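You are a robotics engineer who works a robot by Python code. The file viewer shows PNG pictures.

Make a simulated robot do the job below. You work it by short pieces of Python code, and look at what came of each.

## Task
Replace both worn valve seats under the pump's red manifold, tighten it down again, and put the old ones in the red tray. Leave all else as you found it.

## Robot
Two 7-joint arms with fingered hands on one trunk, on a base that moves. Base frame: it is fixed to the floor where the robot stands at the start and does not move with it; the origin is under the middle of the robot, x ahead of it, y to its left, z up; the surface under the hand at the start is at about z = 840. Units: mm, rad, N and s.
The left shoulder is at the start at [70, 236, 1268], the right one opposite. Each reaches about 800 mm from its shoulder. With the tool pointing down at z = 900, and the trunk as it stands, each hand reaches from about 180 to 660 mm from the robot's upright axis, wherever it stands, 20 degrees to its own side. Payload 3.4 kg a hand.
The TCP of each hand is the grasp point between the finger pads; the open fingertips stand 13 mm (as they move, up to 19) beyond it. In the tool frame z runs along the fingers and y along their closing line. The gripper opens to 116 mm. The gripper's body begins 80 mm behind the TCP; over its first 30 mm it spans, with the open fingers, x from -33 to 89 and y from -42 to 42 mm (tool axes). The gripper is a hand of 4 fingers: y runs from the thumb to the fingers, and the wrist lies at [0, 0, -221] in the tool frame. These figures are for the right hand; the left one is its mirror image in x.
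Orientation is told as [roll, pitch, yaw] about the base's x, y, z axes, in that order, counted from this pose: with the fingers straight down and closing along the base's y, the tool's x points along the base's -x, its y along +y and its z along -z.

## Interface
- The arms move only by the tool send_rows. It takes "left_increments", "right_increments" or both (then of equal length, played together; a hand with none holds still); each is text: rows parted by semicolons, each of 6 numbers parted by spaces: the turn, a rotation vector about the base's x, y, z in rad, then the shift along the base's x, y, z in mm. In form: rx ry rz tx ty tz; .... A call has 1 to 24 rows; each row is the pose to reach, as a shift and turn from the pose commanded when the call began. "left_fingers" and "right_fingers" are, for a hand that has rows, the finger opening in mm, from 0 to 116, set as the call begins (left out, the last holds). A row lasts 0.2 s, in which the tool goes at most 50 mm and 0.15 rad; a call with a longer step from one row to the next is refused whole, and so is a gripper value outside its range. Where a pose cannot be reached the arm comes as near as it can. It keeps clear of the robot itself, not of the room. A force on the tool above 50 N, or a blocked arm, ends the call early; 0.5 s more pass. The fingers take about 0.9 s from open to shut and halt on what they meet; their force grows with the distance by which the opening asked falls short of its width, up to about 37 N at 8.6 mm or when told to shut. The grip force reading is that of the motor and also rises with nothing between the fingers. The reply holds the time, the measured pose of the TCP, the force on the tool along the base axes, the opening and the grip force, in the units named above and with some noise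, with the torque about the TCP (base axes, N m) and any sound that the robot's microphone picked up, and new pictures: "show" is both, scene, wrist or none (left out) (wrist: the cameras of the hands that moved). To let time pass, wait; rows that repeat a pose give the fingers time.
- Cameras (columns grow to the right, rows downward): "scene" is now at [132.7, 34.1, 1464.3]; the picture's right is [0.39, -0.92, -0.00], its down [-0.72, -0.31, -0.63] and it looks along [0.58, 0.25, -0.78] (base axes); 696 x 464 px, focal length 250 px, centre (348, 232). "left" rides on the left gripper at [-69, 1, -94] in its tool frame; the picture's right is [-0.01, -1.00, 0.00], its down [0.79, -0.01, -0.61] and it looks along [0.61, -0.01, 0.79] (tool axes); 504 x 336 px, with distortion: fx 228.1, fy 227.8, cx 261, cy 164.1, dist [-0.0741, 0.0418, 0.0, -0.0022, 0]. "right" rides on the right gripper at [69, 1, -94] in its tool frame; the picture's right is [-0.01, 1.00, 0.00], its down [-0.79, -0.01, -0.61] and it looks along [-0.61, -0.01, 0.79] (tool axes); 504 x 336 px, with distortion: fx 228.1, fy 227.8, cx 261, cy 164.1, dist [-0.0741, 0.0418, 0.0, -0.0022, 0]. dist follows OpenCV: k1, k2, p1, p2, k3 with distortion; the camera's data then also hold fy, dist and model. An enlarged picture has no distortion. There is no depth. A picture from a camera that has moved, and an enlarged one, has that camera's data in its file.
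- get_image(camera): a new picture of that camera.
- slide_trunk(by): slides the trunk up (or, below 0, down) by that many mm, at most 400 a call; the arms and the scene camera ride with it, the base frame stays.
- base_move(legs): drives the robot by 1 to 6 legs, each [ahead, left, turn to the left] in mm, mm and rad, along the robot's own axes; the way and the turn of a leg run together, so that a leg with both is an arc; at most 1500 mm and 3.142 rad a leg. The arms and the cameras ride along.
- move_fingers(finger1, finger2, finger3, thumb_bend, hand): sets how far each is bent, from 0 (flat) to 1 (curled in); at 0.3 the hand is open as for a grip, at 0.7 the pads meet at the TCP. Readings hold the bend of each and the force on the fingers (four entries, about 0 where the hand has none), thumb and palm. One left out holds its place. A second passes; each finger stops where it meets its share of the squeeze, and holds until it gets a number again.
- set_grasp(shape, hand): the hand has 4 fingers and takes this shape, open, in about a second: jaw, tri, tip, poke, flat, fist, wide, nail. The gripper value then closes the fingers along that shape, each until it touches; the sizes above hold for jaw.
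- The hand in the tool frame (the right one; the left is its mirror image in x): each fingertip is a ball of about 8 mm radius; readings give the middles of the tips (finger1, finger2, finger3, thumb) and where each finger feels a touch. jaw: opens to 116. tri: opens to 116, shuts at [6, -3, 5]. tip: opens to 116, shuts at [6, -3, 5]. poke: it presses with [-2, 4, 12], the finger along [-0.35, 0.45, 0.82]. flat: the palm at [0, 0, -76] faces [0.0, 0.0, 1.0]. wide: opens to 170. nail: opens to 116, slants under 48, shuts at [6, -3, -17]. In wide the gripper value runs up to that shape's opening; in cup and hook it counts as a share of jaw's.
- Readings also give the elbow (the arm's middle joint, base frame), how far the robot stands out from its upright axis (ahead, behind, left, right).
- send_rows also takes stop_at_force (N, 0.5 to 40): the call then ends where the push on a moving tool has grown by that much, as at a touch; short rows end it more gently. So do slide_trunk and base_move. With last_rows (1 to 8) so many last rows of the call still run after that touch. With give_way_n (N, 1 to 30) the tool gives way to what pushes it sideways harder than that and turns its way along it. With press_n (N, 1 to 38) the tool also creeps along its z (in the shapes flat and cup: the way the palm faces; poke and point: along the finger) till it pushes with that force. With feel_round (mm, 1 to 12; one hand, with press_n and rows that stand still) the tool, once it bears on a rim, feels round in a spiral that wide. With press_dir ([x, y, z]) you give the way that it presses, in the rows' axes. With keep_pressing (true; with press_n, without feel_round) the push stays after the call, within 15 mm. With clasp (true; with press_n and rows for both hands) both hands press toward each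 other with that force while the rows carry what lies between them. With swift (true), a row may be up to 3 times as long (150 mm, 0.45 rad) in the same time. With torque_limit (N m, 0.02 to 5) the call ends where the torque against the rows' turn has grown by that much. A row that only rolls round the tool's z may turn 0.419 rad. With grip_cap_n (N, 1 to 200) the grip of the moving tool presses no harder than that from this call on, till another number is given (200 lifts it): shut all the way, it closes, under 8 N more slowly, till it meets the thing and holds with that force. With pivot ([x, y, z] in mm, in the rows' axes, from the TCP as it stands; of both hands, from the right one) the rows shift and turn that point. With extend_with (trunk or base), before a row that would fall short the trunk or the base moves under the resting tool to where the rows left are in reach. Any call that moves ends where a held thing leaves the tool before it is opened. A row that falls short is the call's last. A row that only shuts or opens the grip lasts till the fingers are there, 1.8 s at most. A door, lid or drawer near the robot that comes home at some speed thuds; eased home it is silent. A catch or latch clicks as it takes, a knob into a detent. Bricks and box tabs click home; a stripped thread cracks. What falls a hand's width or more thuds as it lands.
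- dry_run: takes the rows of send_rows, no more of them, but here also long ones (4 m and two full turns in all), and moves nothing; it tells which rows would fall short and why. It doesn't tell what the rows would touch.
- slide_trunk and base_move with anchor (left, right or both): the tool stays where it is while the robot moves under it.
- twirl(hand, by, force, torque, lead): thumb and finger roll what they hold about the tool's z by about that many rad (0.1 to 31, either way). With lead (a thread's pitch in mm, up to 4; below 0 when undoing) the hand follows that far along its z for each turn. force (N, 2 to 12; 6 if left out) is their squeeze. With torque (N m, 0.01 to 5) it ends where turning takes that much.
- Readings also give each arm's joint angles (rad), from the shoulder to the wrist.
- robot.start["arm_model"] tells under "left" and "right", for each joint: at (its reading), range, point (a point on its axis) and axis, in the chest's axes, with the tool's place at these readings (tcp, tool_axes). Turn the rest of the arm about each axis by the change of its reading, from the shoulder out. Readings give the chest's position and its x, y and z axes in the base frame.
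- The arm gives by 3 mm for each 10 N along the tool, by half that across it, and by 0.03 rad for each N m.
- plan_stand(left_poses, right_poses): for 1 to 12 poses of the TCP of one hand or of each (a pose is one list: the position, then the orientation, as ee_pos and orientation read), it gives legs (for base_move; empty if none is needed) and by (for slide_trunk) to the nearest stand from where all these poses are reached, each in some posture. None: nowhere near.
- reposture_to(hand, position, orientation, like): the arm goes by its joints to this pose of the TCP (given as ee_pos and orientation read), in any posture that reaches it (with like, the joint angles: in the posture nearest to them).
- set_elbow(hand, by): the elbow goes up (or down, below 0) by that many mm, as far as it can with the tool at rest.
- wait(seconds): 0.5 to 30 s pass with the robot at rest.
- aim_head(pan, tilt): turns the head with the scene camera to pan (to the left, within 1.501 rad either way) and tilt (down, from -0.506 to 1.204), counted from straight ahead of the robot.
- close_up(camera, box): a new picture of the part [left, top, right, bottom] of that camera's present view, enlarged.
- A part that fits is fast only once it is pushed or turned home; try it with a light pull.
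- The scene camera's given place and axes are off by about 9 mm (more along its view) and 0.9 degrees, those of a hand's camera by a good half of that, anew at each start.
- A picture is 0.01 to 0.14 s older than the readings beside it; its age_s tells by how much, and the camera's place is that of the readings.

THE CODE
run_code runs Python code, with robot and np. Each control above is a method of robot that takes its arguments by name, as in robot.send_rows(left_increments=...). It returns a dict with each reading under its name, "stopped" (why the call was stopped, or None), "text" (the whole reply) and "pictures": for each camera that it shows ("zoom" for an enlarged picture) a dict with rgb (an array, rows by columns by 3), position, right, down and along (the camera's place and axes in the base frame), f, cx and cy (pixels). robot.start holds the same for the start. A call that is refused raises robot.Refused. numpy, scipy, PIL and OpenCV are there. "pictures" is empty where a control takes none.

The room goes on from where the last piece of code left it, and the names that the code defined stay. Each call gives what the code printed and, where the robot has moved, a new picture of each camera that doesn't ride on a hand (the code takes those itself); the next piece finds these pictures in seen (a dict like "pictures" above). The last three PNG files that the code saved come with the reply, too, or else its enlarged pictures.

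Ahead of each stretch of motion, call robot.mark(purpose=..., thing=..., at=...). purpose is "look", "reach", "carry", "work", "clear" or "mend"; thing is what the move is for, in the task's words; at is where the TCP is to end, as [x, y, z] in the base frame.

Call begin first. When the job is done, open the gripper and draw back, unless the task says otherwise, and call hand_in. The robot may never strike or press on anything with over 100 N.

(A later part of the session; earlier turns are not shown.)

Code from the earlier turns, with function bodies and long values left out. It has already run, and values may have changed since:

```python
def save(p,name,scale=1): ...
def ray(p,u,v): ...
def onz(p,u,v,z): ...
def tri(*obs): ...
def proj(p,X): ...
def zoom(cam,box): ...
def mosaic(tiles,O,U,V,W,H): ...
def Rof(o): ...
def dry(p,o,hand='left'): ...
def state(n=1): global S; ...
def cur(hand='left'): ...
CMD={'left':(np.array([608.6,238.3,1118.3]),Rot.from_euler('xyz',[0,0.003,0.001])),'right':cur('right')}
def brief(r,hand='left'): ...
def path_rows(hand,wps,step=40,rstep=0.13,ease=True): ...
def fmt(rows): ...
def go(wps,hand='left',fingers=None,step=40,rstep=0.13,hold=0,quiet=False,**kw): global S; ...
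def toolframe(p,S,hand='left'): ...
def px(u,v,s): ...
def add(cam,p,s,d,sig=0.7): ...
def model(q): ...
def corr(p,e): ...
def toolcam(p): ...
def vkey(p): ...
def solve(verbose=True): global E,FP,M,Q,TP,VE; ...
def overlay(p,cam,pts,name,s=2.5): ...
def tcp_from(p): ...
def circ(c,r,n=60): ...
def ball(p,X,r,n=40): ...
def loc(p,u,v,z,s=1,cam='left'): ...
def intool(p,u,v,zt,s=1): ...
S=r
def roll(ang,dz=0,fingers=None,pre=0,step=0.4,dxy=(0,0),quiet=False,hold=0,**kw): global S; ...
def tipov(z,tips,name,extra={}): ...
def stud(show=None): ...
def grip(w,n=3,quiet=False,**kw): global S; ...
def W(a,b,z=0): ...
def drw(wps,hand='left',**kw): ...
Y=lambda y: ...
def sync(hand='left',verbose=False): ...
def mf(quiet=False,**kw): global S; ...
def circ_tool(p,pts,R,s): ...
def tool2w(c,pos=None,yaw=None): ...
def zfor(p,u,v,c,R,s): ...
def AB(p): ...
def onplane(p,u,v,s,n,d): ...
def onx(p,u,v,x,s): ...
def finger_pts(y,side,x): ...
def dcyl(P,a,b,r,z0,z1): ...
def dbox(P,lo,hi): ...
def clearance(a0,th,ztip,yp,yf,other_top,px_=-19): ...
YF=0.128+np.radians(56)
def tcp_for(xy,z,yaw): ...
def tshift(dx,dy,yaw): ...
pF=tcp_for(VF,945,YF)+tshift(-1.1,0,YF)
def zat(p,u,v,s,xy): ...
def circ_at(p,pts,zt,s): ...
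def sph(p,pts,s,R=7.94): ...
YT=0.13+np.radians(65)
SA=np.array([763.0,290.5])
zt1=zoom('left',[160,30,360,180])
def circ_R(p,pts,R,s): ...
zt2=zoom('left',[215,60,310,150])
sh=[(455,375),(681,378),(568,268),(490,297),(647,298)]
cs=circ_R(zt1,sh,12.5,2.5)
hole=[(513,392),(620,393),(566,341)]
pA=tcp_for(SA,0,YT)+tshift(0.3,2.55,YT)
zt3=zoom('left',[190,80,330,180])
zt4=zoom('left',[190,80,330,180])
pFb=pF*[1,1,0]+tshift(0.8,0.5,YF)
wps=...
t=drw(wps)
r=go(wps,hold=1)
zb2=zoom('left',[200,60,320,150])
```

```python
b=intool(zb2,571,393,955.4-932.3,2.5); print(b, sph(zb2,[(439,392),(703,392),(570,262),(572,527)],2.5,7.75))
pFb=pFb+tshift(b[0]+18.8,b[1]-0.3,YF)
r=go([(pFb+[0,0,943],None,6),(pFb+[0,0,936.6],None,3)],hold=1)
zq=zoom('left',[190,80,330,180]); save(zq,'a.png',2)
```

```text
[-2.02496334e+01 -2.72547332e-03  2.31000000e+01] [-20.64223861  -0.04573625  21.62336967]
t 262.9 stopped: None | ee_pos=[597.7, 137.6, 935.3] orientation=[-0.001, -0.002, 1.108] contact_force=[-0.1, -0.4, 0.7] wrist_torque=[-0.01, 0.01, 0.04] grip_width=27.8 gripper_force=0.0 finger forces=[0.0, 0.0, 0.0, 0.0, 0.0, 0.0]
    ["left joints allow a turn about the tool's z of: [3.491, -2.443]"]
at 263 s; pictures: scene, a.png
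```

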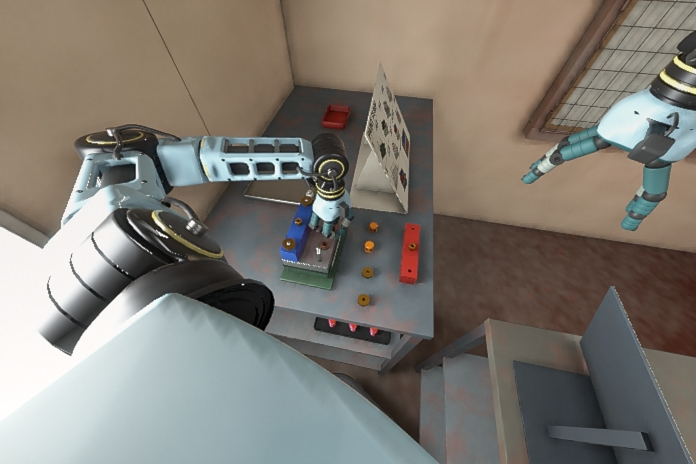

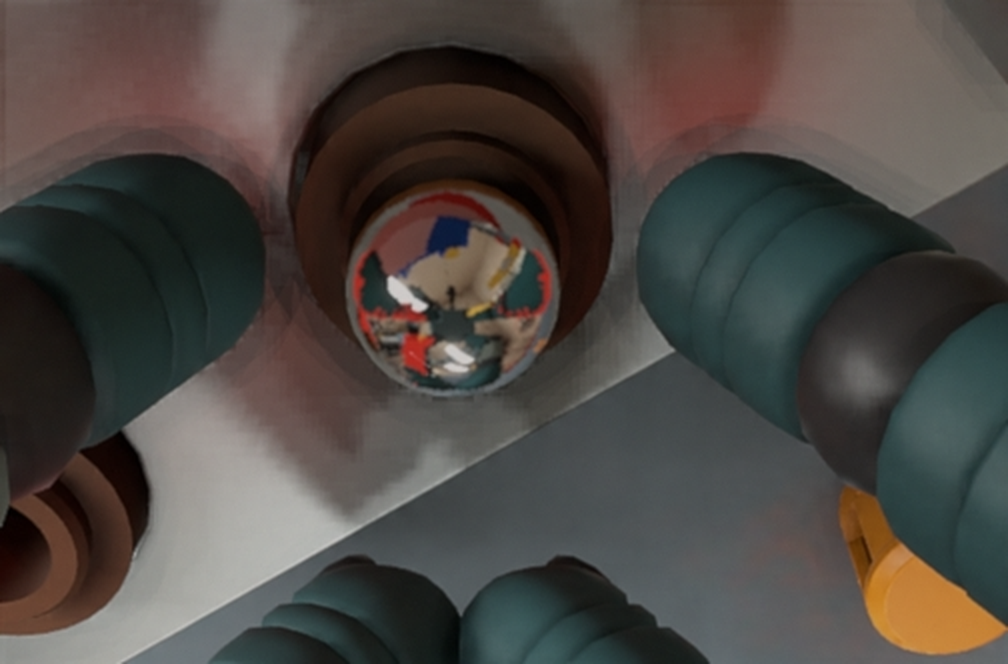

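```python
pFb=pFb+tshift(0.8,0,YF)
r=go([(pFb+[0,0,938.2],None,3)],quiet=True)
r=mf(finger1=0.665,thumb_bend=0.665)
BALL_F_PICK=(CMD['left'][0].copy(),np.array(S['left_ee_pos']))
zq=zoom('left',[190,80,330,180]); save(zq,'a.png',2)
assert r['left_finger forces'][0]>2 and r['left_finger forces'][4]>2
SB=np.array([835.4,302.6])
robot.mark(purpose='carry',thing='far valve ball',at=tcp_for(SB,871,YT).round().tolist())
p0=CMD['left'][0].copy()
r=go([(p0+[0,0,14],None,4)]); print(r['left_fingertips'])
wps=[(p0*[1,1,0]+[0,0,1000],None,20),(tcp_for(W(720,135),1005,1.2),Y(1.2),28),(tcp_for(SB,1005,YT),Y(YT),25)]
print(drw(wps+[(tcp_for(SB,970,YT),)]))
```

```text
t 264.6 stopped: None | ee_pos=[597.1, 136.7, 936.5] orientation=[-0.001, 0.0, 1.108] contact_force=[-0.5, 0.5, -0.6] wrist_torque=[-0.02, 0.02, 0.0] grip_width=13.0 gripper_force=3.7 finger forces=[3.4, 0.1, 0.0, 0.0, 3.4, 0.0]
    [[-19.2, 13.5, 4.9], [19.1, 7.1, 3.7], [18.8, -6.8, 4.7], [-18.6, -13.9, 3.9]] [0.66, 0.7, 0.7, 0.66] ['left_touch: [[-18.0, 7.8, 4.8], -, -, [-18.1, -8.2, 4.9]]']
t 265.9 stopped: None | ee_pos=[594.7, 136.4, 953.2] orientation=[-0.001, -0.002, 1.108] contact_force=[0.3, 0.0, -0.1] wrist_torque=[0.0, -0.01, 0.02] grip_width=12.9 gripper_force=3.2 finger forces=[3.4, 0.0, 0.1, 0.0, 3.5, 0.0]
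    ["left joints allow a turn about the tool's z of: [3.491, -2.443]"]
[[-19.6, 14.2, 3.4], [19.1, 7.1, 3.7], [18.8, -6.8, 4.7], [-18.6, -13.9, 3.9]]
every row is in reach
left fingertips at the last pose, as now bent (base frame): [[822.0, 307.0, 966.0], [817.0, 268.0, 966.0], [831.0, 264.0, 966.0], [849.0, 298.0, 966.0]]
at 266 s; pictures: scene, a.png
```

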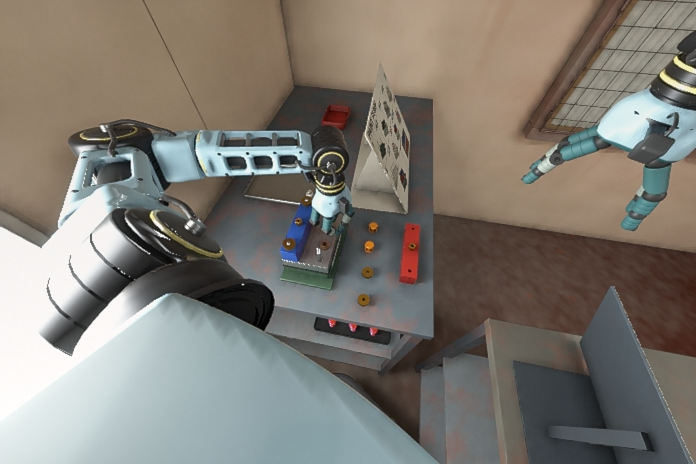

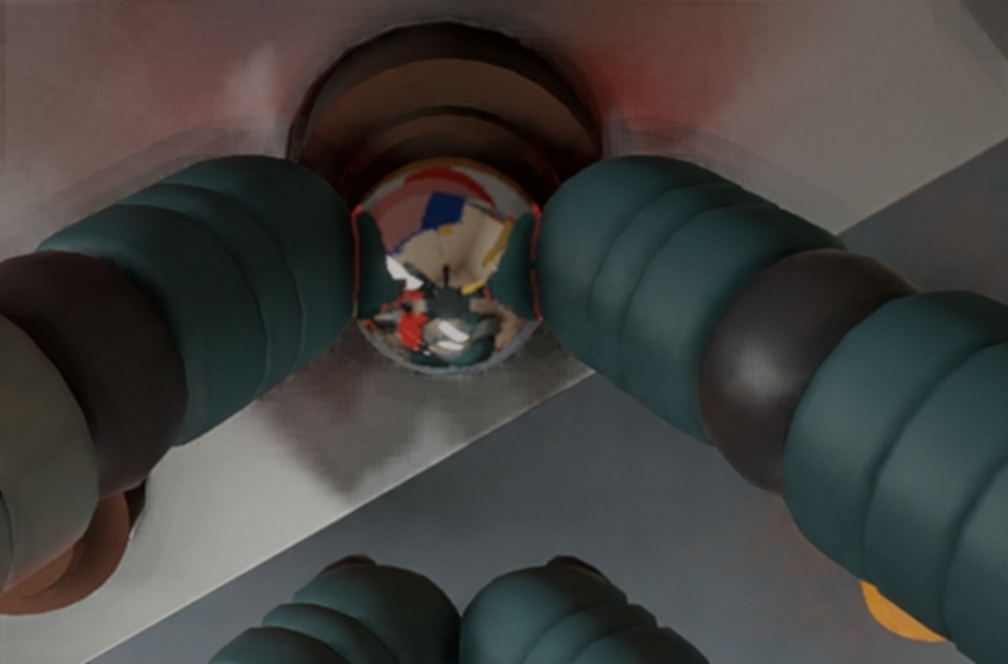

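```python
r=go(wps); print(r['left_joint angles'],r['left_elbow'])
assert not r['stopped']
def trunk(by,**kw):
    global S
    r=robot.slide_trunk(by=by,**kw); S=r
    for h in ('left','right'): CMD[h]=(CMD[h][0]+[0,0,by],CMD[h][1])
    brief(r); print('   ',r['trunk travel left (down, up)'],r['chest position'],r['left_elbow'],r['right_contact_force']); return r
r=trunk(-110)
sync(verbose=True)
zt5=zoom('left',[160,30,360,180]); save(zt5,'a.png',2.5); print(tcp_from(zt5),S['left_fingertips'])
```

```text
t 269.5 stopped: None | ee_pos=[829.1, 285.0, 1004.5] orientation=[-0.001, 0.004, 1.268] contact_force=[0.4, -0.2, 0.1] wrist_torque=[0.03, -0.03, 0.0] grip_width=12.6 gripper_force=3.1 finger forces=[3.3, 0.1, 0.0, 0.0, 3.3, 0.0]
    ["left joints allow a turn about the tool's z of: [2.618, -3.316]"]
[1.171, 0.867, -0.705, 0.641, -2.164, 1.67, -0.278] [518.4, 268.6, 1211.7]
t 271.5 stopped: None | ee_pos=[829.2, 283.6, 894.3] orientation=[-0.003, -0.001, 1.267] contact_force=[0.3, -1.3, -0.3] wrist_torque=[0.0, -0.01, -0.01] grip_width=12.6 gripper_force=3.1 finger forces=[3.3, 0.0, 0.0, 0.0, 3.3, 0.0]
    [-664.0, 276.0] [123.0, -30.1, 1159.4] [522.5, 270.9, 1105.7] [0.0, -0.6, 0.1]
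cmd est [828.5  284.32 894.18] had [829.67 284.48 895.  ]
(array([829.53789106, 283.58211241, 895.50051202]), array([-2.04656883e-03,  9.23499048e-05,  1.26568032e+00])) [[-19.6, 14.2, 3.4], [19.1, 7.1, 3.7], [18.8, -6.8, 4.7], [-18.6, -13.9, 3.9]]
at 271 s; pictures: scene, a.png
```

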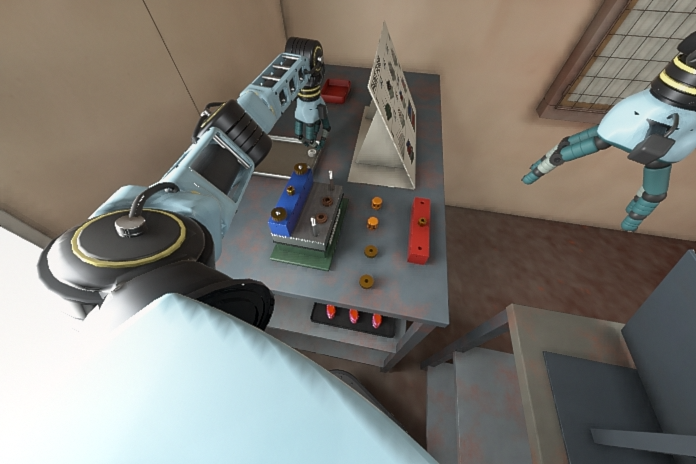

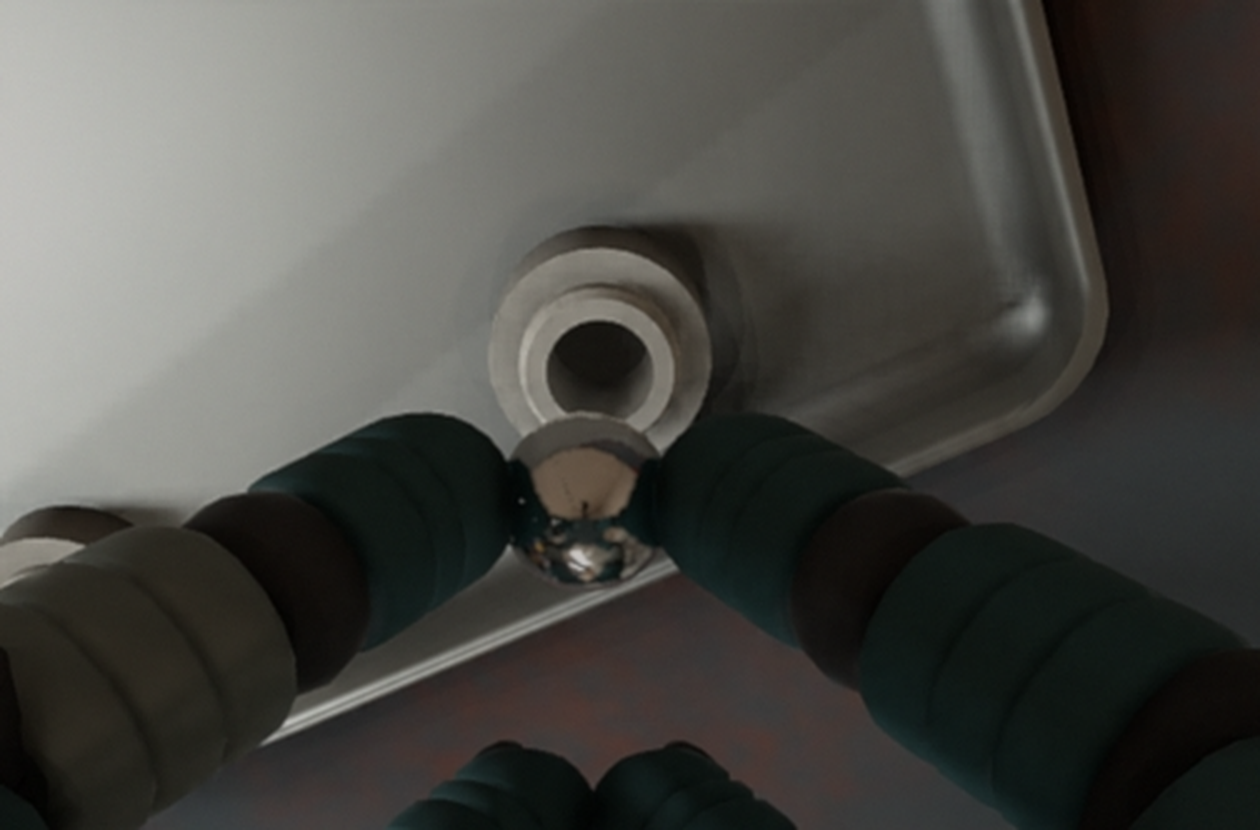

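```python
sh=[(489,355),(712,357),(600,248),(522,279),(679,279)]
cs=circ_R(zt5,sh,12.5,2.5); print('shoulder',cs,tool2w(cs)); c2=circ_at(zt5,sh,894.7-857,2.5); print(c2)
bl=intool(zt5,586,500,4.5,2.5); print('ball',bl)
d=(cs[:2]+c2[0])/2-bl[:2]; print(d)
pB=CMD['left'][0]*[1,1,0]+tshift(d[0],d[1],YT)
r=go([(pB+[0,0,876],None,6)],quiet=True)
r=go([(pB+[0,0,867],None,1.2)],stop_at_force=1.5); CMD['left']=(CMD['left'][0],Y(YT)); sync(verbose=True)
print(r['left_fingertips'],[l for l in r['text'].split('\n') if 'touch' in l],r['left_joint angles'])
zt6=zoom('left',[190,80,330,180]); save(zt6,'a.png',2)
```

```text
shoulder [-19.01294079  -0.61181644  38.5       ] [835.59314489 301.56144874 855.82104088]
(array([-19.31624103,  -0.62154645]), 12.405107711489967)
ball [-19.31791771   0.42217812   4.5       ]
[ 0.1533268  -1.03885957]
t 275.1 stopped: stopped in row 7 (left hand): the force on the tool changed by as much as was asked; the commanded pose now lies on the row's line, as far along as the tool got | ee_pos=[829.0, 284.4, 871.2] orientation=[-0.001, -0.001, 1.266] contact_force=[0.0, 0.1, 0.1] wrist_torque=[0.0, 0.0, 0.0] grip_width=14.6 gripper_force=0.9 finger forces=[0.5, 0.0, 0.0, 0.0, 0.6, 0.1]
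    ["left joints allow a turn about the tool's z of: [2.618, -3.316]", "stopped in row 7 (left hand): the force on the tool changed by as much as was asked; the commanded pose now lies on the row's line, as far along as the tool got"]
cmd est [829.42 284.07 871.52] had [829.  284.4 871.2]
[[-18.8, 15.3, 6.5], [19.1, 7.1, 3.7], [18.8, -6.8, 4.7], [-18.4, -15.1, 6.2]] ['left_touch: [[-18.8, 8.5, 7.4], -, -, [-17.8, -7.9, 6.8]]'] [1.143, 0.841, -0.702, 0.595, -2.171, 1.614, -0.295]
at 275 s; pictures: scene, a.png
```

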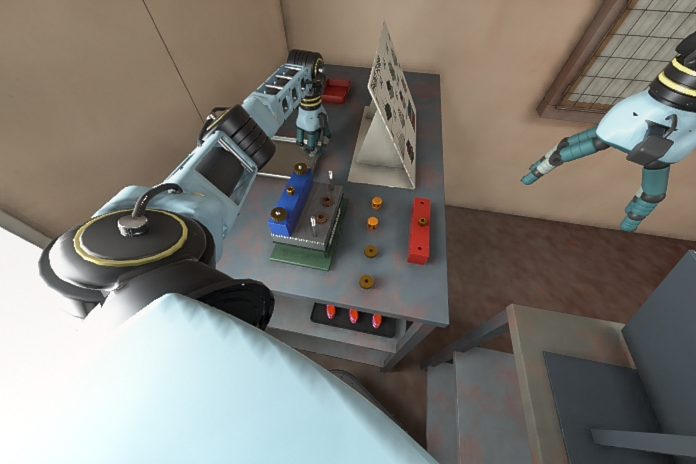

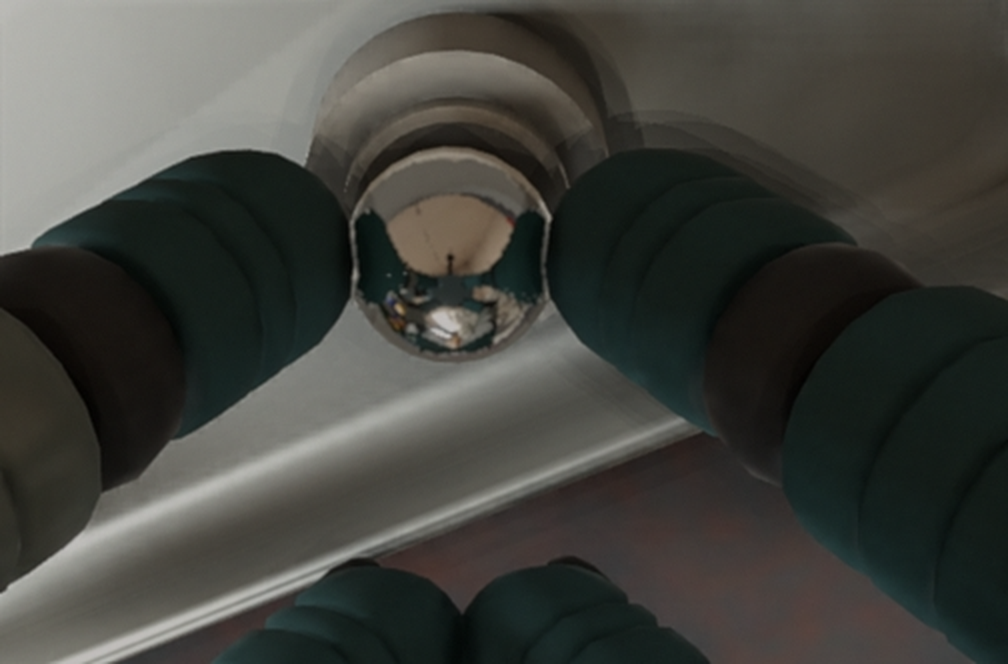

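```python
robot.mark(purpose='clear',thing='far valve ball',at=(pB+[0,0,981]).round().tolist())
r=mf(finger1=0.61,thumb_bend=0.61)
zt7=zoom('left',[190,80,330,180]); save(zt7,'a.png',2)
B_POSE=(CMD['left'][0].copy(),np.array(S['left_ee_pos']))
assert max(r['left_finger forces'])<0.6
r=trunk(110); sync(verbose=True)
robot.mark(purpose='reach',thing='far worn valve seat',at=(pFb+[0,0,925]).round().tolist())
r=robot.set_grasp(shape='nail',hand='left'); S=r; print(r['left_fingertips'])
YF2=0.128+np.radians(63); YN2=0.128+np.radians(117)
VF=np.array([604.3,153.0]); VN=np.array([554.3,146.6])
wps=[(tcp_for(W(720,135),1010,1.23),Y(1.23),30),(tcp_for(VF,1005,YF2),Y(YF2),30)]
r=go(wps,fingers=35,hold=2); print(r['left_fingertips'],r['left_bend'])
zn1=zoom('left',[60,40,460,310]); save(zn1,'b.png',2.5)
save(zoom('scene',[285,160,365,250]),'c.png',2)
```

```text
t 276.1 stopped: None | ee_pos=[828.8, 284.4, 871.5] orientation=[-0.003, -0.001, 1.266] contact_force=[0.1, 0.6, -0.5] wrist_torque=[0.01, -0.02, -0.04] grip_width=27.7 gripper_force=0.0 finger forces=[0.0, 0.1, 0.0, 0.1, 0.0, 0.0]
    [[-18.3, 21.0, 4.6], [19.1, 7.1, 3.7], [18.8, -6.8, 4.7], [-19.1, -21.8, 5.4]] [0.61, 0.71, 0.7, 0.61] []
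t 278.0 stopped: None | ee_pos=[828.3, 284.2, 980.8] orientation=[-0.001, -0.001, 1.266] contact_force=[-0.9, 0.0, -0.3] wrist_torque=[0.02, 0.02, -0.03] grip_width=27.6 gripper_force=0.1 finger forces=[0.1, 0.0, 0.0, 0.0, 0.1, 0.0]
    [-775.0, 165.0] [123.6, -31.1, 1268.8] [519.8, 262.6, 1206.5] [0.1, -0.3, 0.4]
cmd est [829.95 283.98 981.69] had [829.42 284.07 981.52]
[[-19.1, 65.1, 5.5], [19.5, 62.6, 5.8], [19.0, -63.2, 5.0], [-19.2, -64.9, 5.2]]
t 281.9 stopped: None | ee_pos=[597.8, 135.1, 1004.4] orientation=[-0.003, -0.002, 1.232] contact_force=[0.0, 0.5, 0.2] wrist_torque=[-0.01, 0.0, 0.01] grip_width=35.8 gripper_force=0.1 finger forces=[0.1, 0.1, 0.0, 0.0, 0.0, 0.0]
    ["left joints allow a turn about the tool's z of: [3.665, -2.269]"]
[[-19.9, 24.7, -17.5], [18.8, 25.0, -16.9], [19.2, -24.3, -16.1], [-19.2, -25.4, -16.6]] [0.62, 0.61, 0.61, 0.48]
at 282 s; pictures: scene, a.png, b.png, c.png
```

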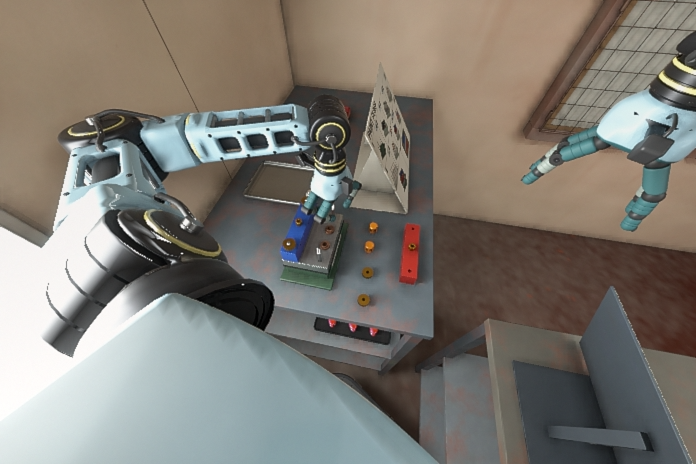

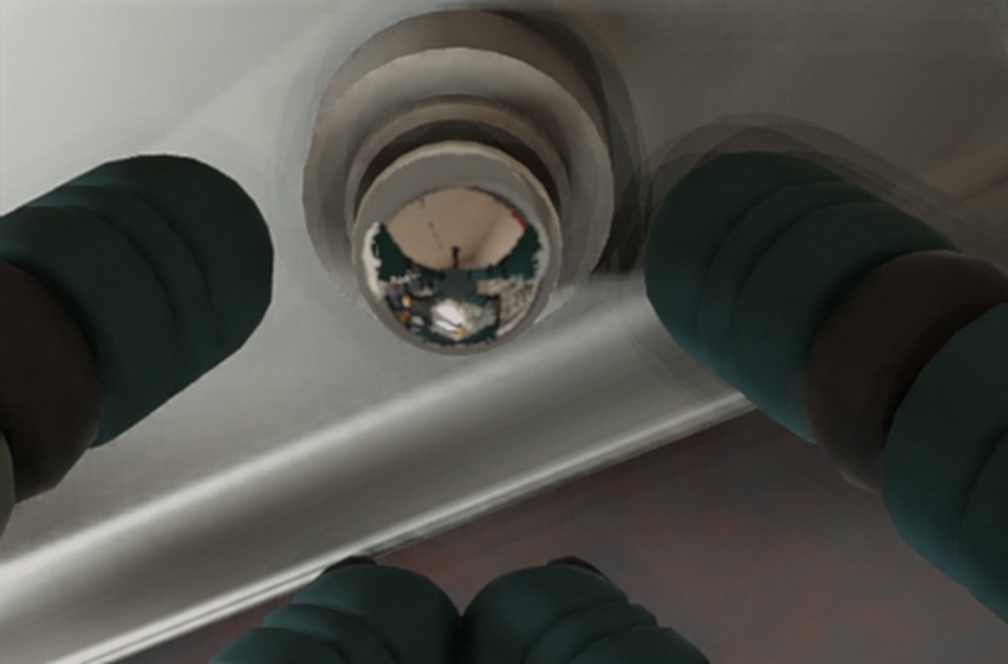

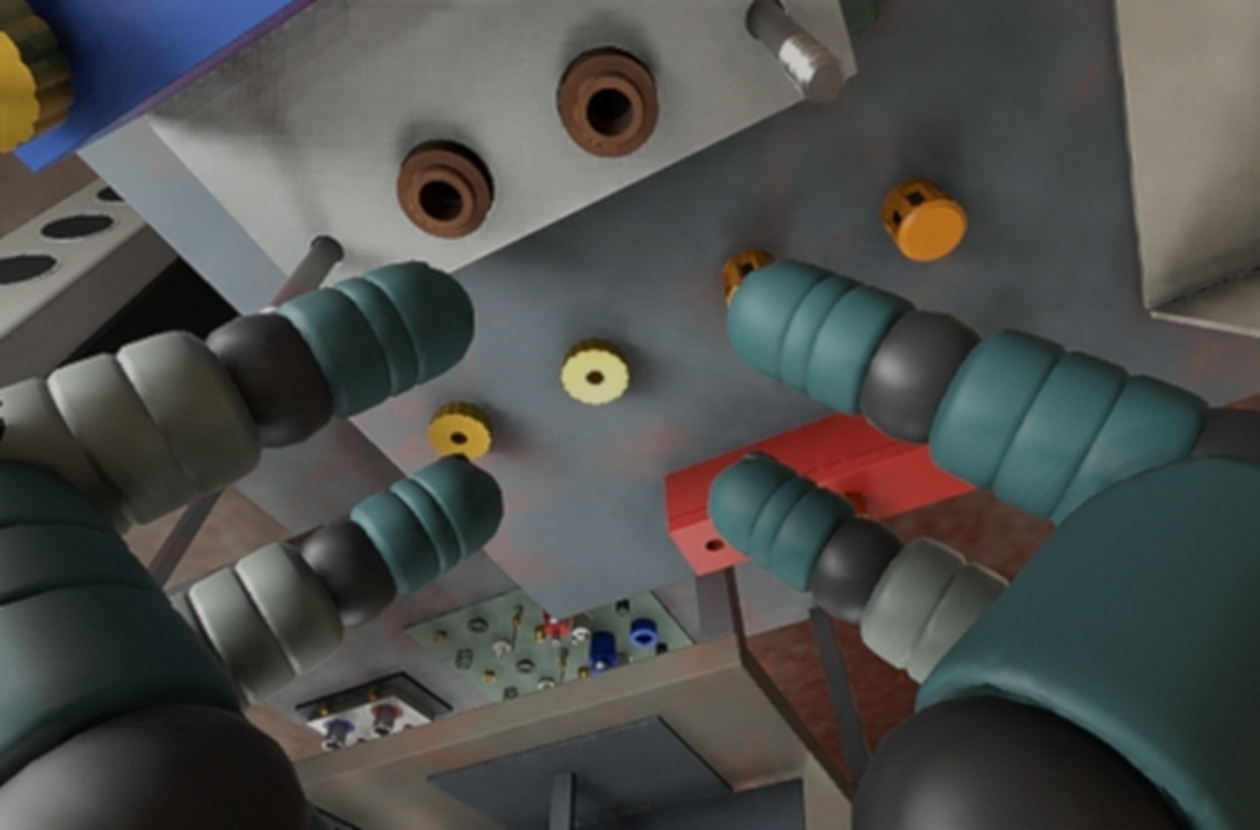

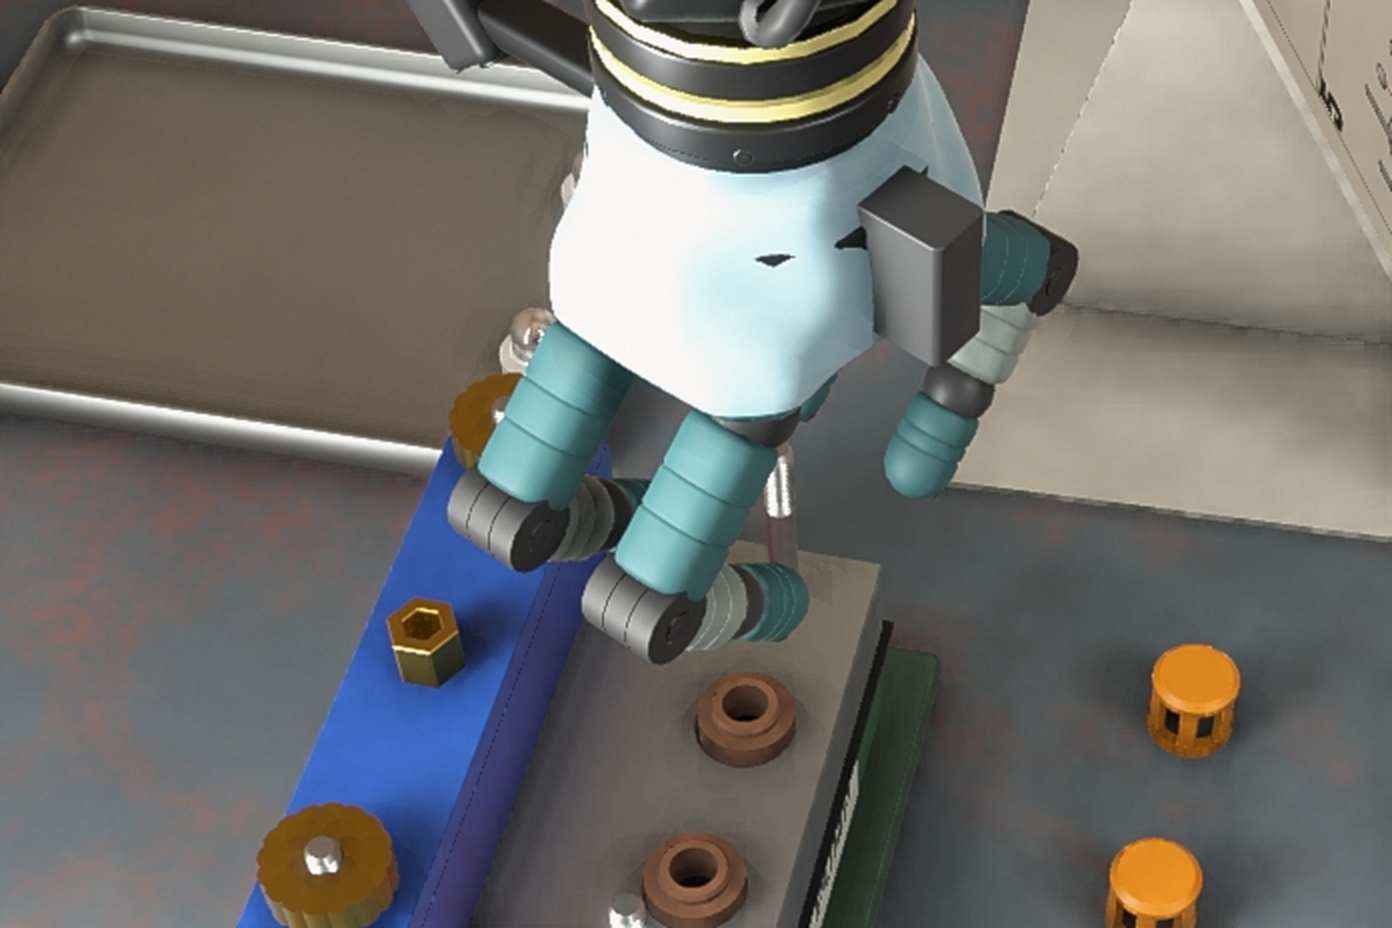

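```python
print(onx(zn1,270,378,-19,2.5),onx(zn1,925,375,-19,2.5),onx(zn1,348,575,19,2.5),onx(zn1,858,570,19,2.5),onx(zn1,415,320,-19,2.5))
TIPZ=4.5
def finger_pts2(y,side,x,tz):
    T=np.array([y,tz]); B=np.array([30.,-79]); L1=42.5; L2=50.4
    d=T-B; D=np.linalg.norm(d); a=(L1*L1-L2*L2+D*D)/(2*D); h=np.sqrt(max(L1*L1-a*a,0))
    K=B+a*d/D+h*np.array([d[1],-d[0]])/D
    out=[]
    for t in np.linspace(0,1,16): q=T+(K-T)*t; out.append([x,side*q[0],q[1],8+2.2*t+(2.5 if t==1 else 0)])
    for t in np.linspace(0.1,1,8): q=K+(B-K)*t; out.append([x,side*q[0],q[1],11.5])
    return np.array(out)
print(finger_pts2(25,1,-19,-17)[[0,5,15]])
def clear2(a0,th,zc,ys,oth=True):
    R=Rof([0,0,th]); F=np.vstack([finger_pts2(y,s,x,-17) for s in (1,-1) for x,yy in ((-19,ys[0]),(19,ys[1])) for y in yy])
    tcp=np.array([a0,0,zc-17])-R@np.array([-19,0,0])
    P=np.hstack([tcp+F[:,:3]@R.T,F[:,3:]])
    d={'sn':dcyl(P,-68,0,4,900,976),'sf':dcyl(P,68,0,4,900,976),'blue':dbox(P,[-85,51.2,900],[85,89,958]),'bn':dcyl(P,-68,70,15.3,958,976),'bf':dcyl(P,68,70,15.3,958,976),'bp':dcyl(P,0,70,9,958,973)}
    if oth: d.update({'oth':dcyl(P,-a0,0,12.5,900,923.5),'boss':dcyl(P,-a0,0,9,900,928)})
    return sorted([(round(float(v.min()),1),k) for k,v in d.items()])[:2]
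for d in range(50,74,2): print(d,clear2(25,np.radians(d),925,([25,19],[25,19,5])),clear2(25,np.radians(d),925,([25,19],[25,19,5]),False))
```

```text
[-19.   40.5 -29.8] [-19.  -40.2 -29.2] [ 19.   40.1 -30.7] [ 19.  -39.8 -30.2] [-19.   26.  -16.7]
[[-19.          25.         -17.           8.        ]
 [-19.          37.36185552 -28.37649015   8.73333333]
 [-19.          62.08556657 -51.12947044  12.7       ]]
50 [(-6.3, 'boss'), (-5.5, 'oth')] [(-1.4, 'blue'), (6.9, 'sn')]
52 [(-5.0, 'boss'), (-4.1, 'oth')] [(0.3, 'blue'), (5.6, 'sn')]
54 [(-3.7, 'boss'), (-3.3, 'oth')] [(2.1, 'blue'), (4.5, 'sn')]
56 [(-2.5, 'boss'), (-2.1, 'oth')] [(3.8, 'blue'), (3.8, 'sn')]
58 [(-1.1, 'boss'), (-0.8, 'oth')] [(3.5, 'sn'), (5.6, 'blue')]
60 [(0.3, 'boss'), (0.3, 'oth')] [(3.6, 'sn'), (6.3, 'sf')]
62 [(1.6, 'oth'), (1.7, 'boss')] [(4.1, 'sn'), (4.9, 'sf')]
64 [(3.0, 'oth'), (3.1, 'boss')] [(3.5, 'sf'), (5.0, 'sn')]
66 [(2.1, 'sf'), (4.3, 'oth')] [(2.1, 'sf'), (6.2, 'sn')]
68 [(0.7, 'sf'), (5.2, 'oth')] [(0.7, 'sf'), (7.6, 'sn')]
70 [(-0.8, 'sf'), (4.5, 'oth')] [(-0.8, 'sf'), (9.4, 'sn')]
72 [(-2.2, 'sf'), (3.9, 'boss')] [(-2.2, 'sf'), (11.2, 'sn')]
at 282 s; pictures: none, as the robot has not moved
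```

```python
pS=pFb+0; pS=tcp_for(VF,0,YF2)+[0.3,0.3,0]
r=go([(pS+[0,0,965],None,20),(pS+[0,0,928],None,12)],hold=1)
zn2=zoom('left',[130,50,390,220]); save(zn2,'a.png',2.5); print(tcp_from(zn2))
zn3=zoom('left',[205,75,315,165]); save(zn3,'b.png',2.5)
```

```text
t 283.7 stopped: None | ee_pos=[597.9, 135.7, 926.3] orientation=[-0.001, -0.002, 1.232] contact_force=[-0.1, 0.5, -0.7] wrist_torque=[0.04, 0.0, -0.02] grip_width=35.8 gripper_force=0.1 finger forces=[0.1, 0.1, 0.0, 0.0, 0.1, 0.0]
    ["left joints allow a turn about the tool's z of: [3.665, -2.618]"]
(array([597.64342071, 136.83857801, 928.82606135]), array([-0.00203072, -0.00404271,  1.22756351]))
at 284 s; pictures: scene, a.png, b.png
```

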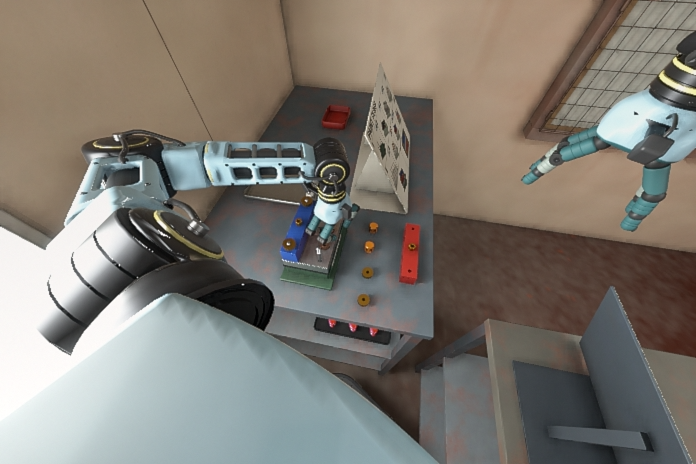

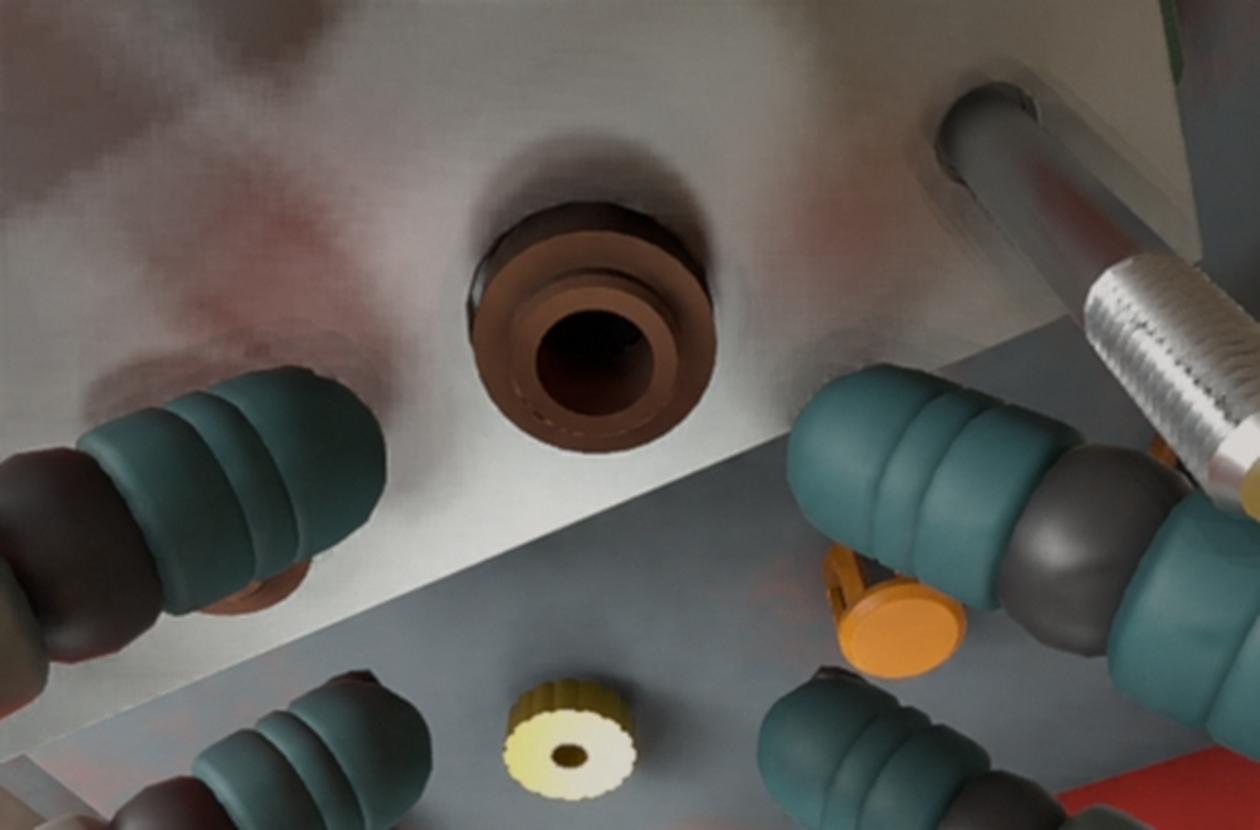

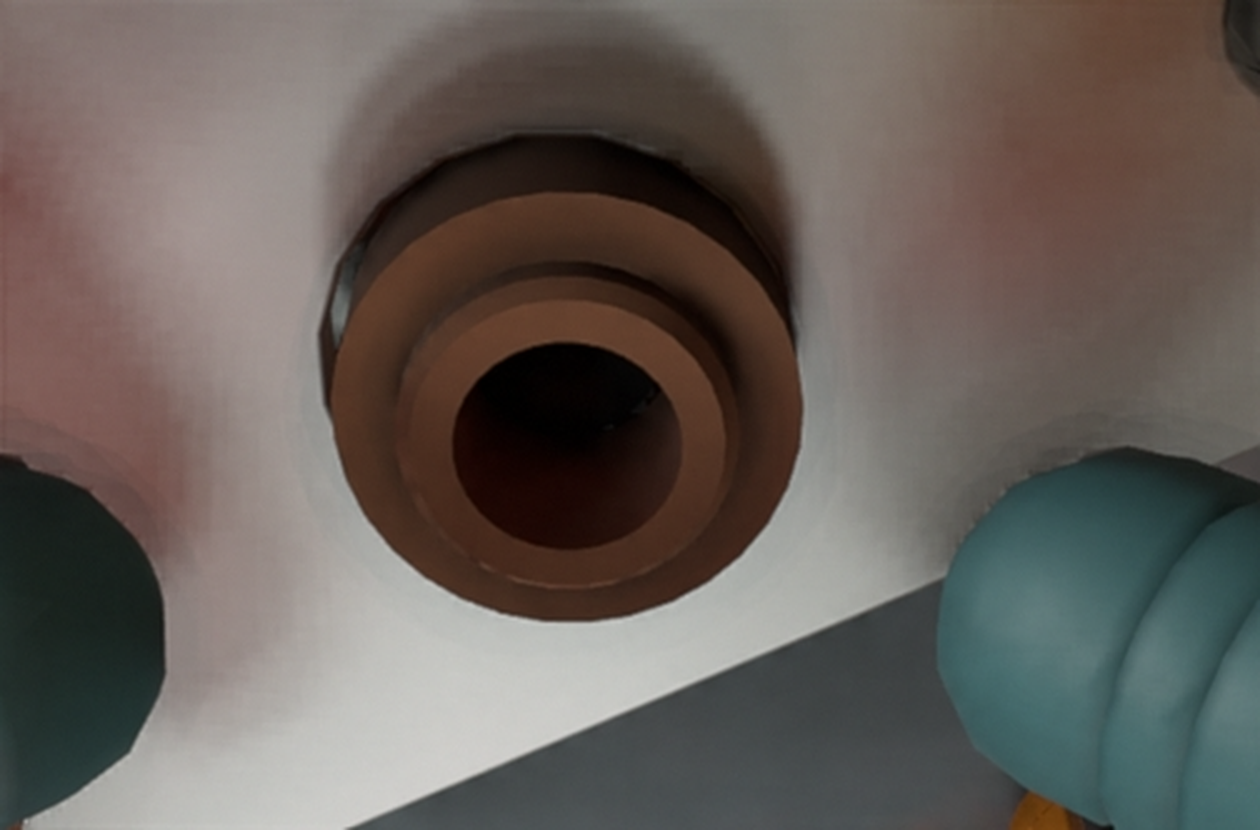

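```python
sh=[(332,405),(803,405),(570,191),(405,252),(730,252),(570,622),(400,552),(735,556)]
cs=circ_R(zn3,sh,12.5,2.5); print(cs,tool2w(cs))
print('well',circ_at(zn3,[(318,335),(335,268),(380,203),(520,133),(600,133),(735,203),(790,290)],cs[2]+6,2.5))
print('tipmid',intool(zn3,552,640,-17,2.5))
pS=pS+tshift(cs[0]+19,cs[1]-0.5,YF2); print(pS)
r=go([(pS+[0,0,914],None,5)],stop_at_force=2.5)
assert not r['stopped']
r=go([(pS+[0,0,904],None,1.2)],stop_at_force=2.5); CMD['left']=(CMD['left'][0],Y(YF2)); sync(verbose=True)
print(r['left_fingertips'],[l for l in r['text'].split('\n') if 'touch' in l])
zn4=zoom('left',[170,90,350,220]); save(zn4,'a.png',2.5)
```

```text
[-18.70772543  -0.11399048   4.5       ] [604.23228504 153.31336446 921.83754067]
well (array([-18.77695961,   0.42381109]), 13.411253217828111)
tipmid [-18.77279394   0.31077183 -17.        ]
[598.68557677 134.92642005   0.        ]
t 284.8 stopped: None | ee_pos=[598.8, 134.7, 914.3] orientation=[-0.003, -0.002, 1.232] contact_force=[0.5, 0.1, 0.4] wrist_torque=[-0.02, -0.04, -0.03] grip_width=35.8 gripper_force=0.0 finger forces=[0.0, 0.1, 0.0, 0.1, 0.1, 0.1]
    ["left joints allow a turn about the tool's z of: [3.665, -2.793]"]
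t 286.9 stopped: stopped in row 8 (left hand): the force on the tool changed by as much as was asked; the commanded pose now lies on the row's line, as far along as the tool got | ee_pos=[599.9, 134.8, 907.6] orientation=[-0.003, -0.002, 1.232] contact_force=[0.9, -0.1, 0.1] wrist_torque=[-0.01, -0.01, -0.01] grip_width=35.0 gripper_force=0.0 finger forces=[0.0, 0.1, 0.0, 0.1, 0.0, 0.0]
    ["left joints allow a turn about the tool's z of: [3.665, -2.793]", "stopped in row 8 (left hand): the force on the tool changed by as much as was asked; the commanded pose now lies on the row's line, as far along as the tool got"]
cmd est [598.41 134.87 907.85] had [599.9 134.8 907.6]
[[-19.9, 24.7, -17.5], [18.8, 25.0, -16.9], [19.2, -24.3, -16.1], [-19.2, -25.4, -16.6]] []
at 287 s; pictures: scene, a.png
```

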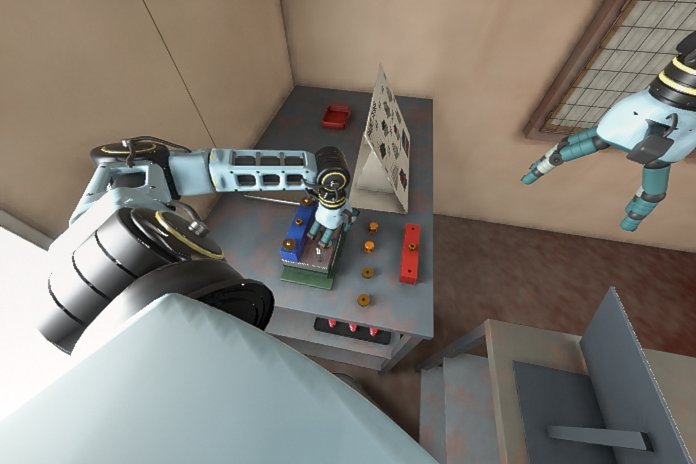

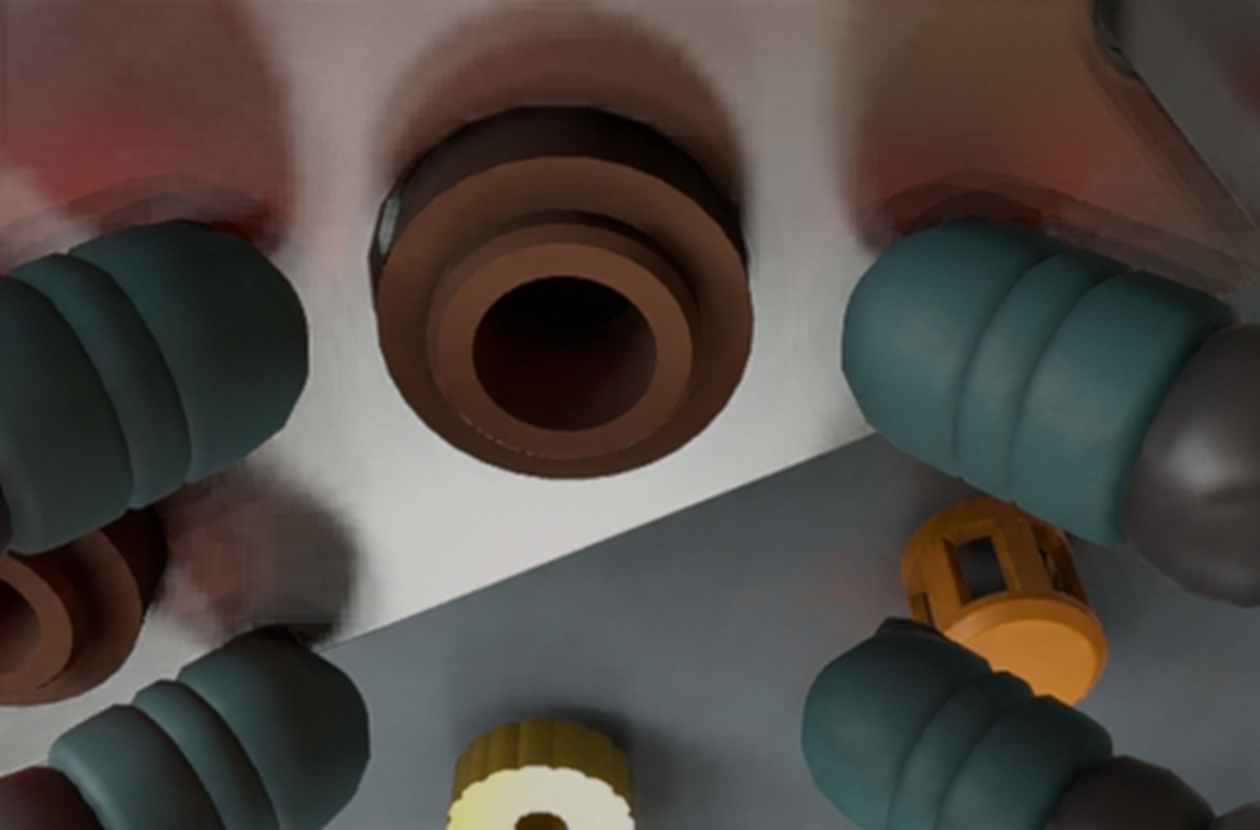

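```python
robot.mark(purpose='work',thing='far worn valve seat',at=(pS+[0,0,907]).round().tolist())
r=grip(35,2,press_n=3) if False else None
r=robot.send_rows(left_increments=fmt([[0]*6]*2),press_n=3); S=r; brief(r); print(r['left_fingertips'],[l for l in r['text'].split('\n') if 'touch' in l])
r=grip(0,2,grip_cap_n=5,press_n=3)
CMD['left']=(np.array(S['left_ee_pos']),Y(YF2)); sync(verbose=True)
zn5=zoom('left',[170,90,350,220]); save(zn5,'a.png',2.5)
```

```text
t 287.4 stopped: None | ee_pos=[599.4, 134.6, 907.4] orientation=[-0.003, -0.002, 1.232] contact_force=[0.8, 0.7, 3.3] wrist_torque=[0.05, 0.03, 0.0] grip_width=34.9 gripper_force=0.0 finger forces=[1.0, 1.5, 0.1, 0.1, 1.5, 0.0]
    ["left joints allow a turn about the tool's z of: [3.665, -2.793]"]
[[-19.9, 24.7, -17.5], [18.8, 25.0, -16.9], [19.2, -24.3, -16.1], [-19.2, -25.4, -16.6]] ['left_touch: [[-17.4, 24.5, -8.0], [15.7, 23.8, -7.8], -, [-17.6, -23.7, -7.9]]']
t 288.4 stopped: None | ee_pos=[599.4, 134.6, 907.2] orientation=[-0.003, -0.004, 1.232] contact_force=[-0.7, -0.7, 1.8] wrist_torque=[0.01, -0.02, -0.01] grip_width=18.1 gripper_force=0.0 finger forces=[1.6, 0.0, 0.0, 0.1, 1.2, 0.1]
    ["left joints allow a turn about the tool's z of: [3.665, -2.793]"]
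    [[-19.2, 18.9, -16.3], [18.7, 14.7, -17.6], [18.8, -15.2, -17.2], [-19.0, -18.1, -17.1]] ['left_touch: [[-17.7, 15.2, -10.6], -, -, [-17.3, -14.0, -10.9]]']
cmd est [598.64 135.   906.7 ] had [599.4 134.6 907.2]
at 288 s; pictures: scene, a.png
```

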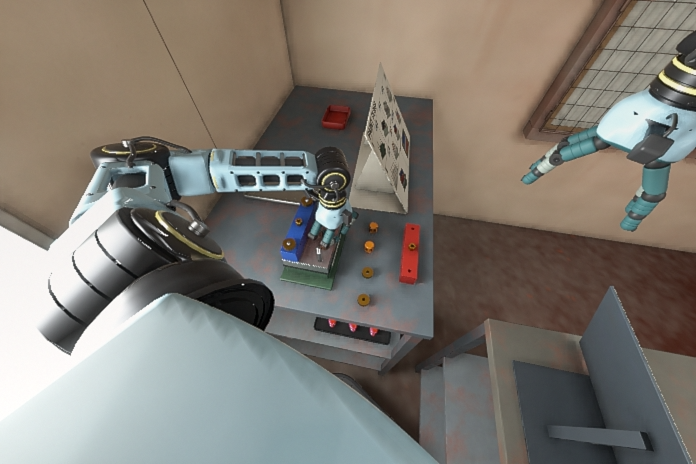

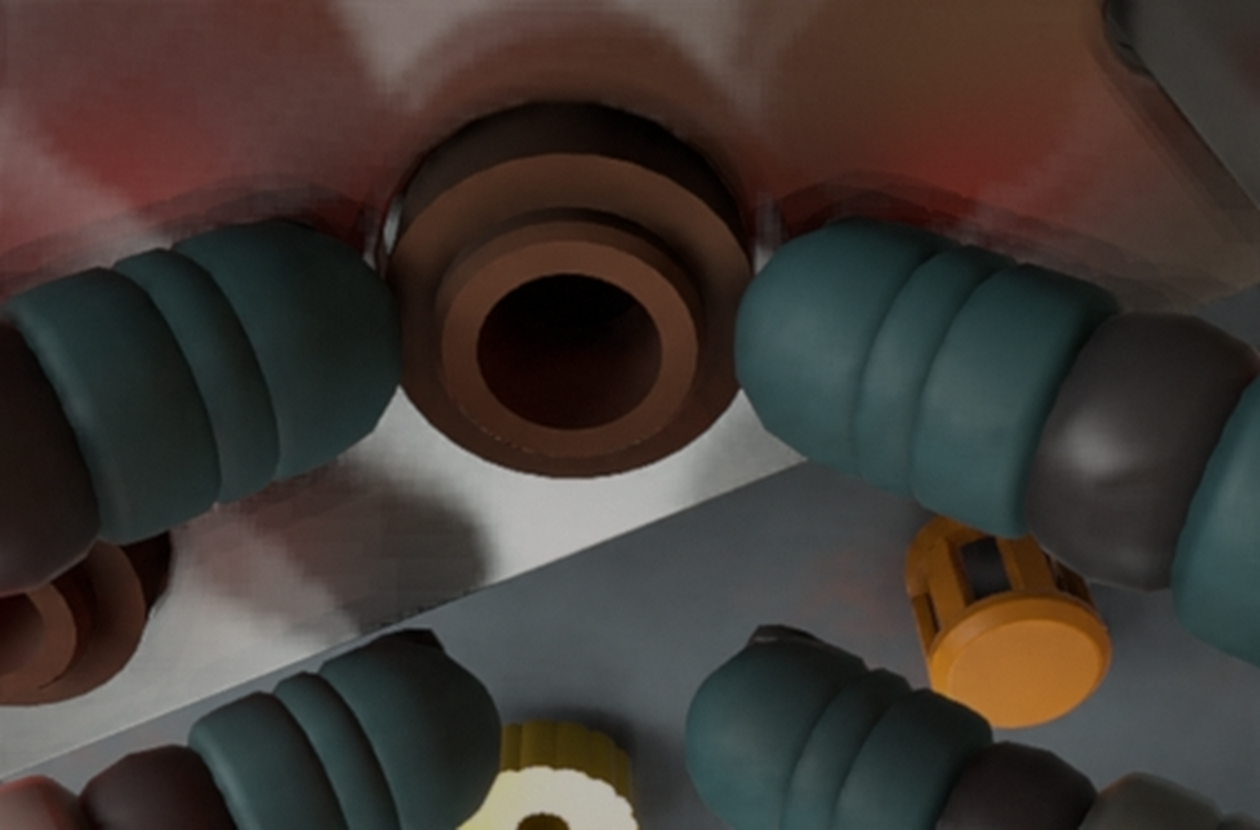

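```python
r=robot.send_rows(left_increments=fmt([[0]*6]*3),press_n=3); S=r; brief(r); print(r['left_fingertips'],[l for l in r['text'].split('\n') if 'touch' in l])
CMD['left']=(np.array(S['left_ee_pos']),Y(YF2)); sync(verbose=True)
zn5=zoom('left',[170,90,350,220]); save(zn5,'a.png',2.5)
```

```text
t 289.6 stopped: None | ee_pos=[598.9, 134.7, 907.5] orientation=[-0.003, -0.002, 1.232] contact_force=[-0.2, 1.1, 2.5] wrist_torque=[0.05, -0.03, 0.0] grip_width=13.0 gripper_force=5.3 finger forces=[3.5, 0.1, 0.1, 0.1, 3.8, 0.0]
    ["left joints allow a turn about the tool's z of: [3.665, -2.793]"]
[[-18.8, 18.1, -18.0], [19.2, 5.5, -17.9], [20.2, -7.3, -18.1], [-19.2, -16.6, -19.1]] ['left_touch: [[-18.2, 12.6, -15.2], -, -, [-18.2, -12.3, -14.7]]']
cmd est [598.73 135.54 905.66] had [598.9 134.7 907.5]
at 290 s; pictures: scene, a.png
```

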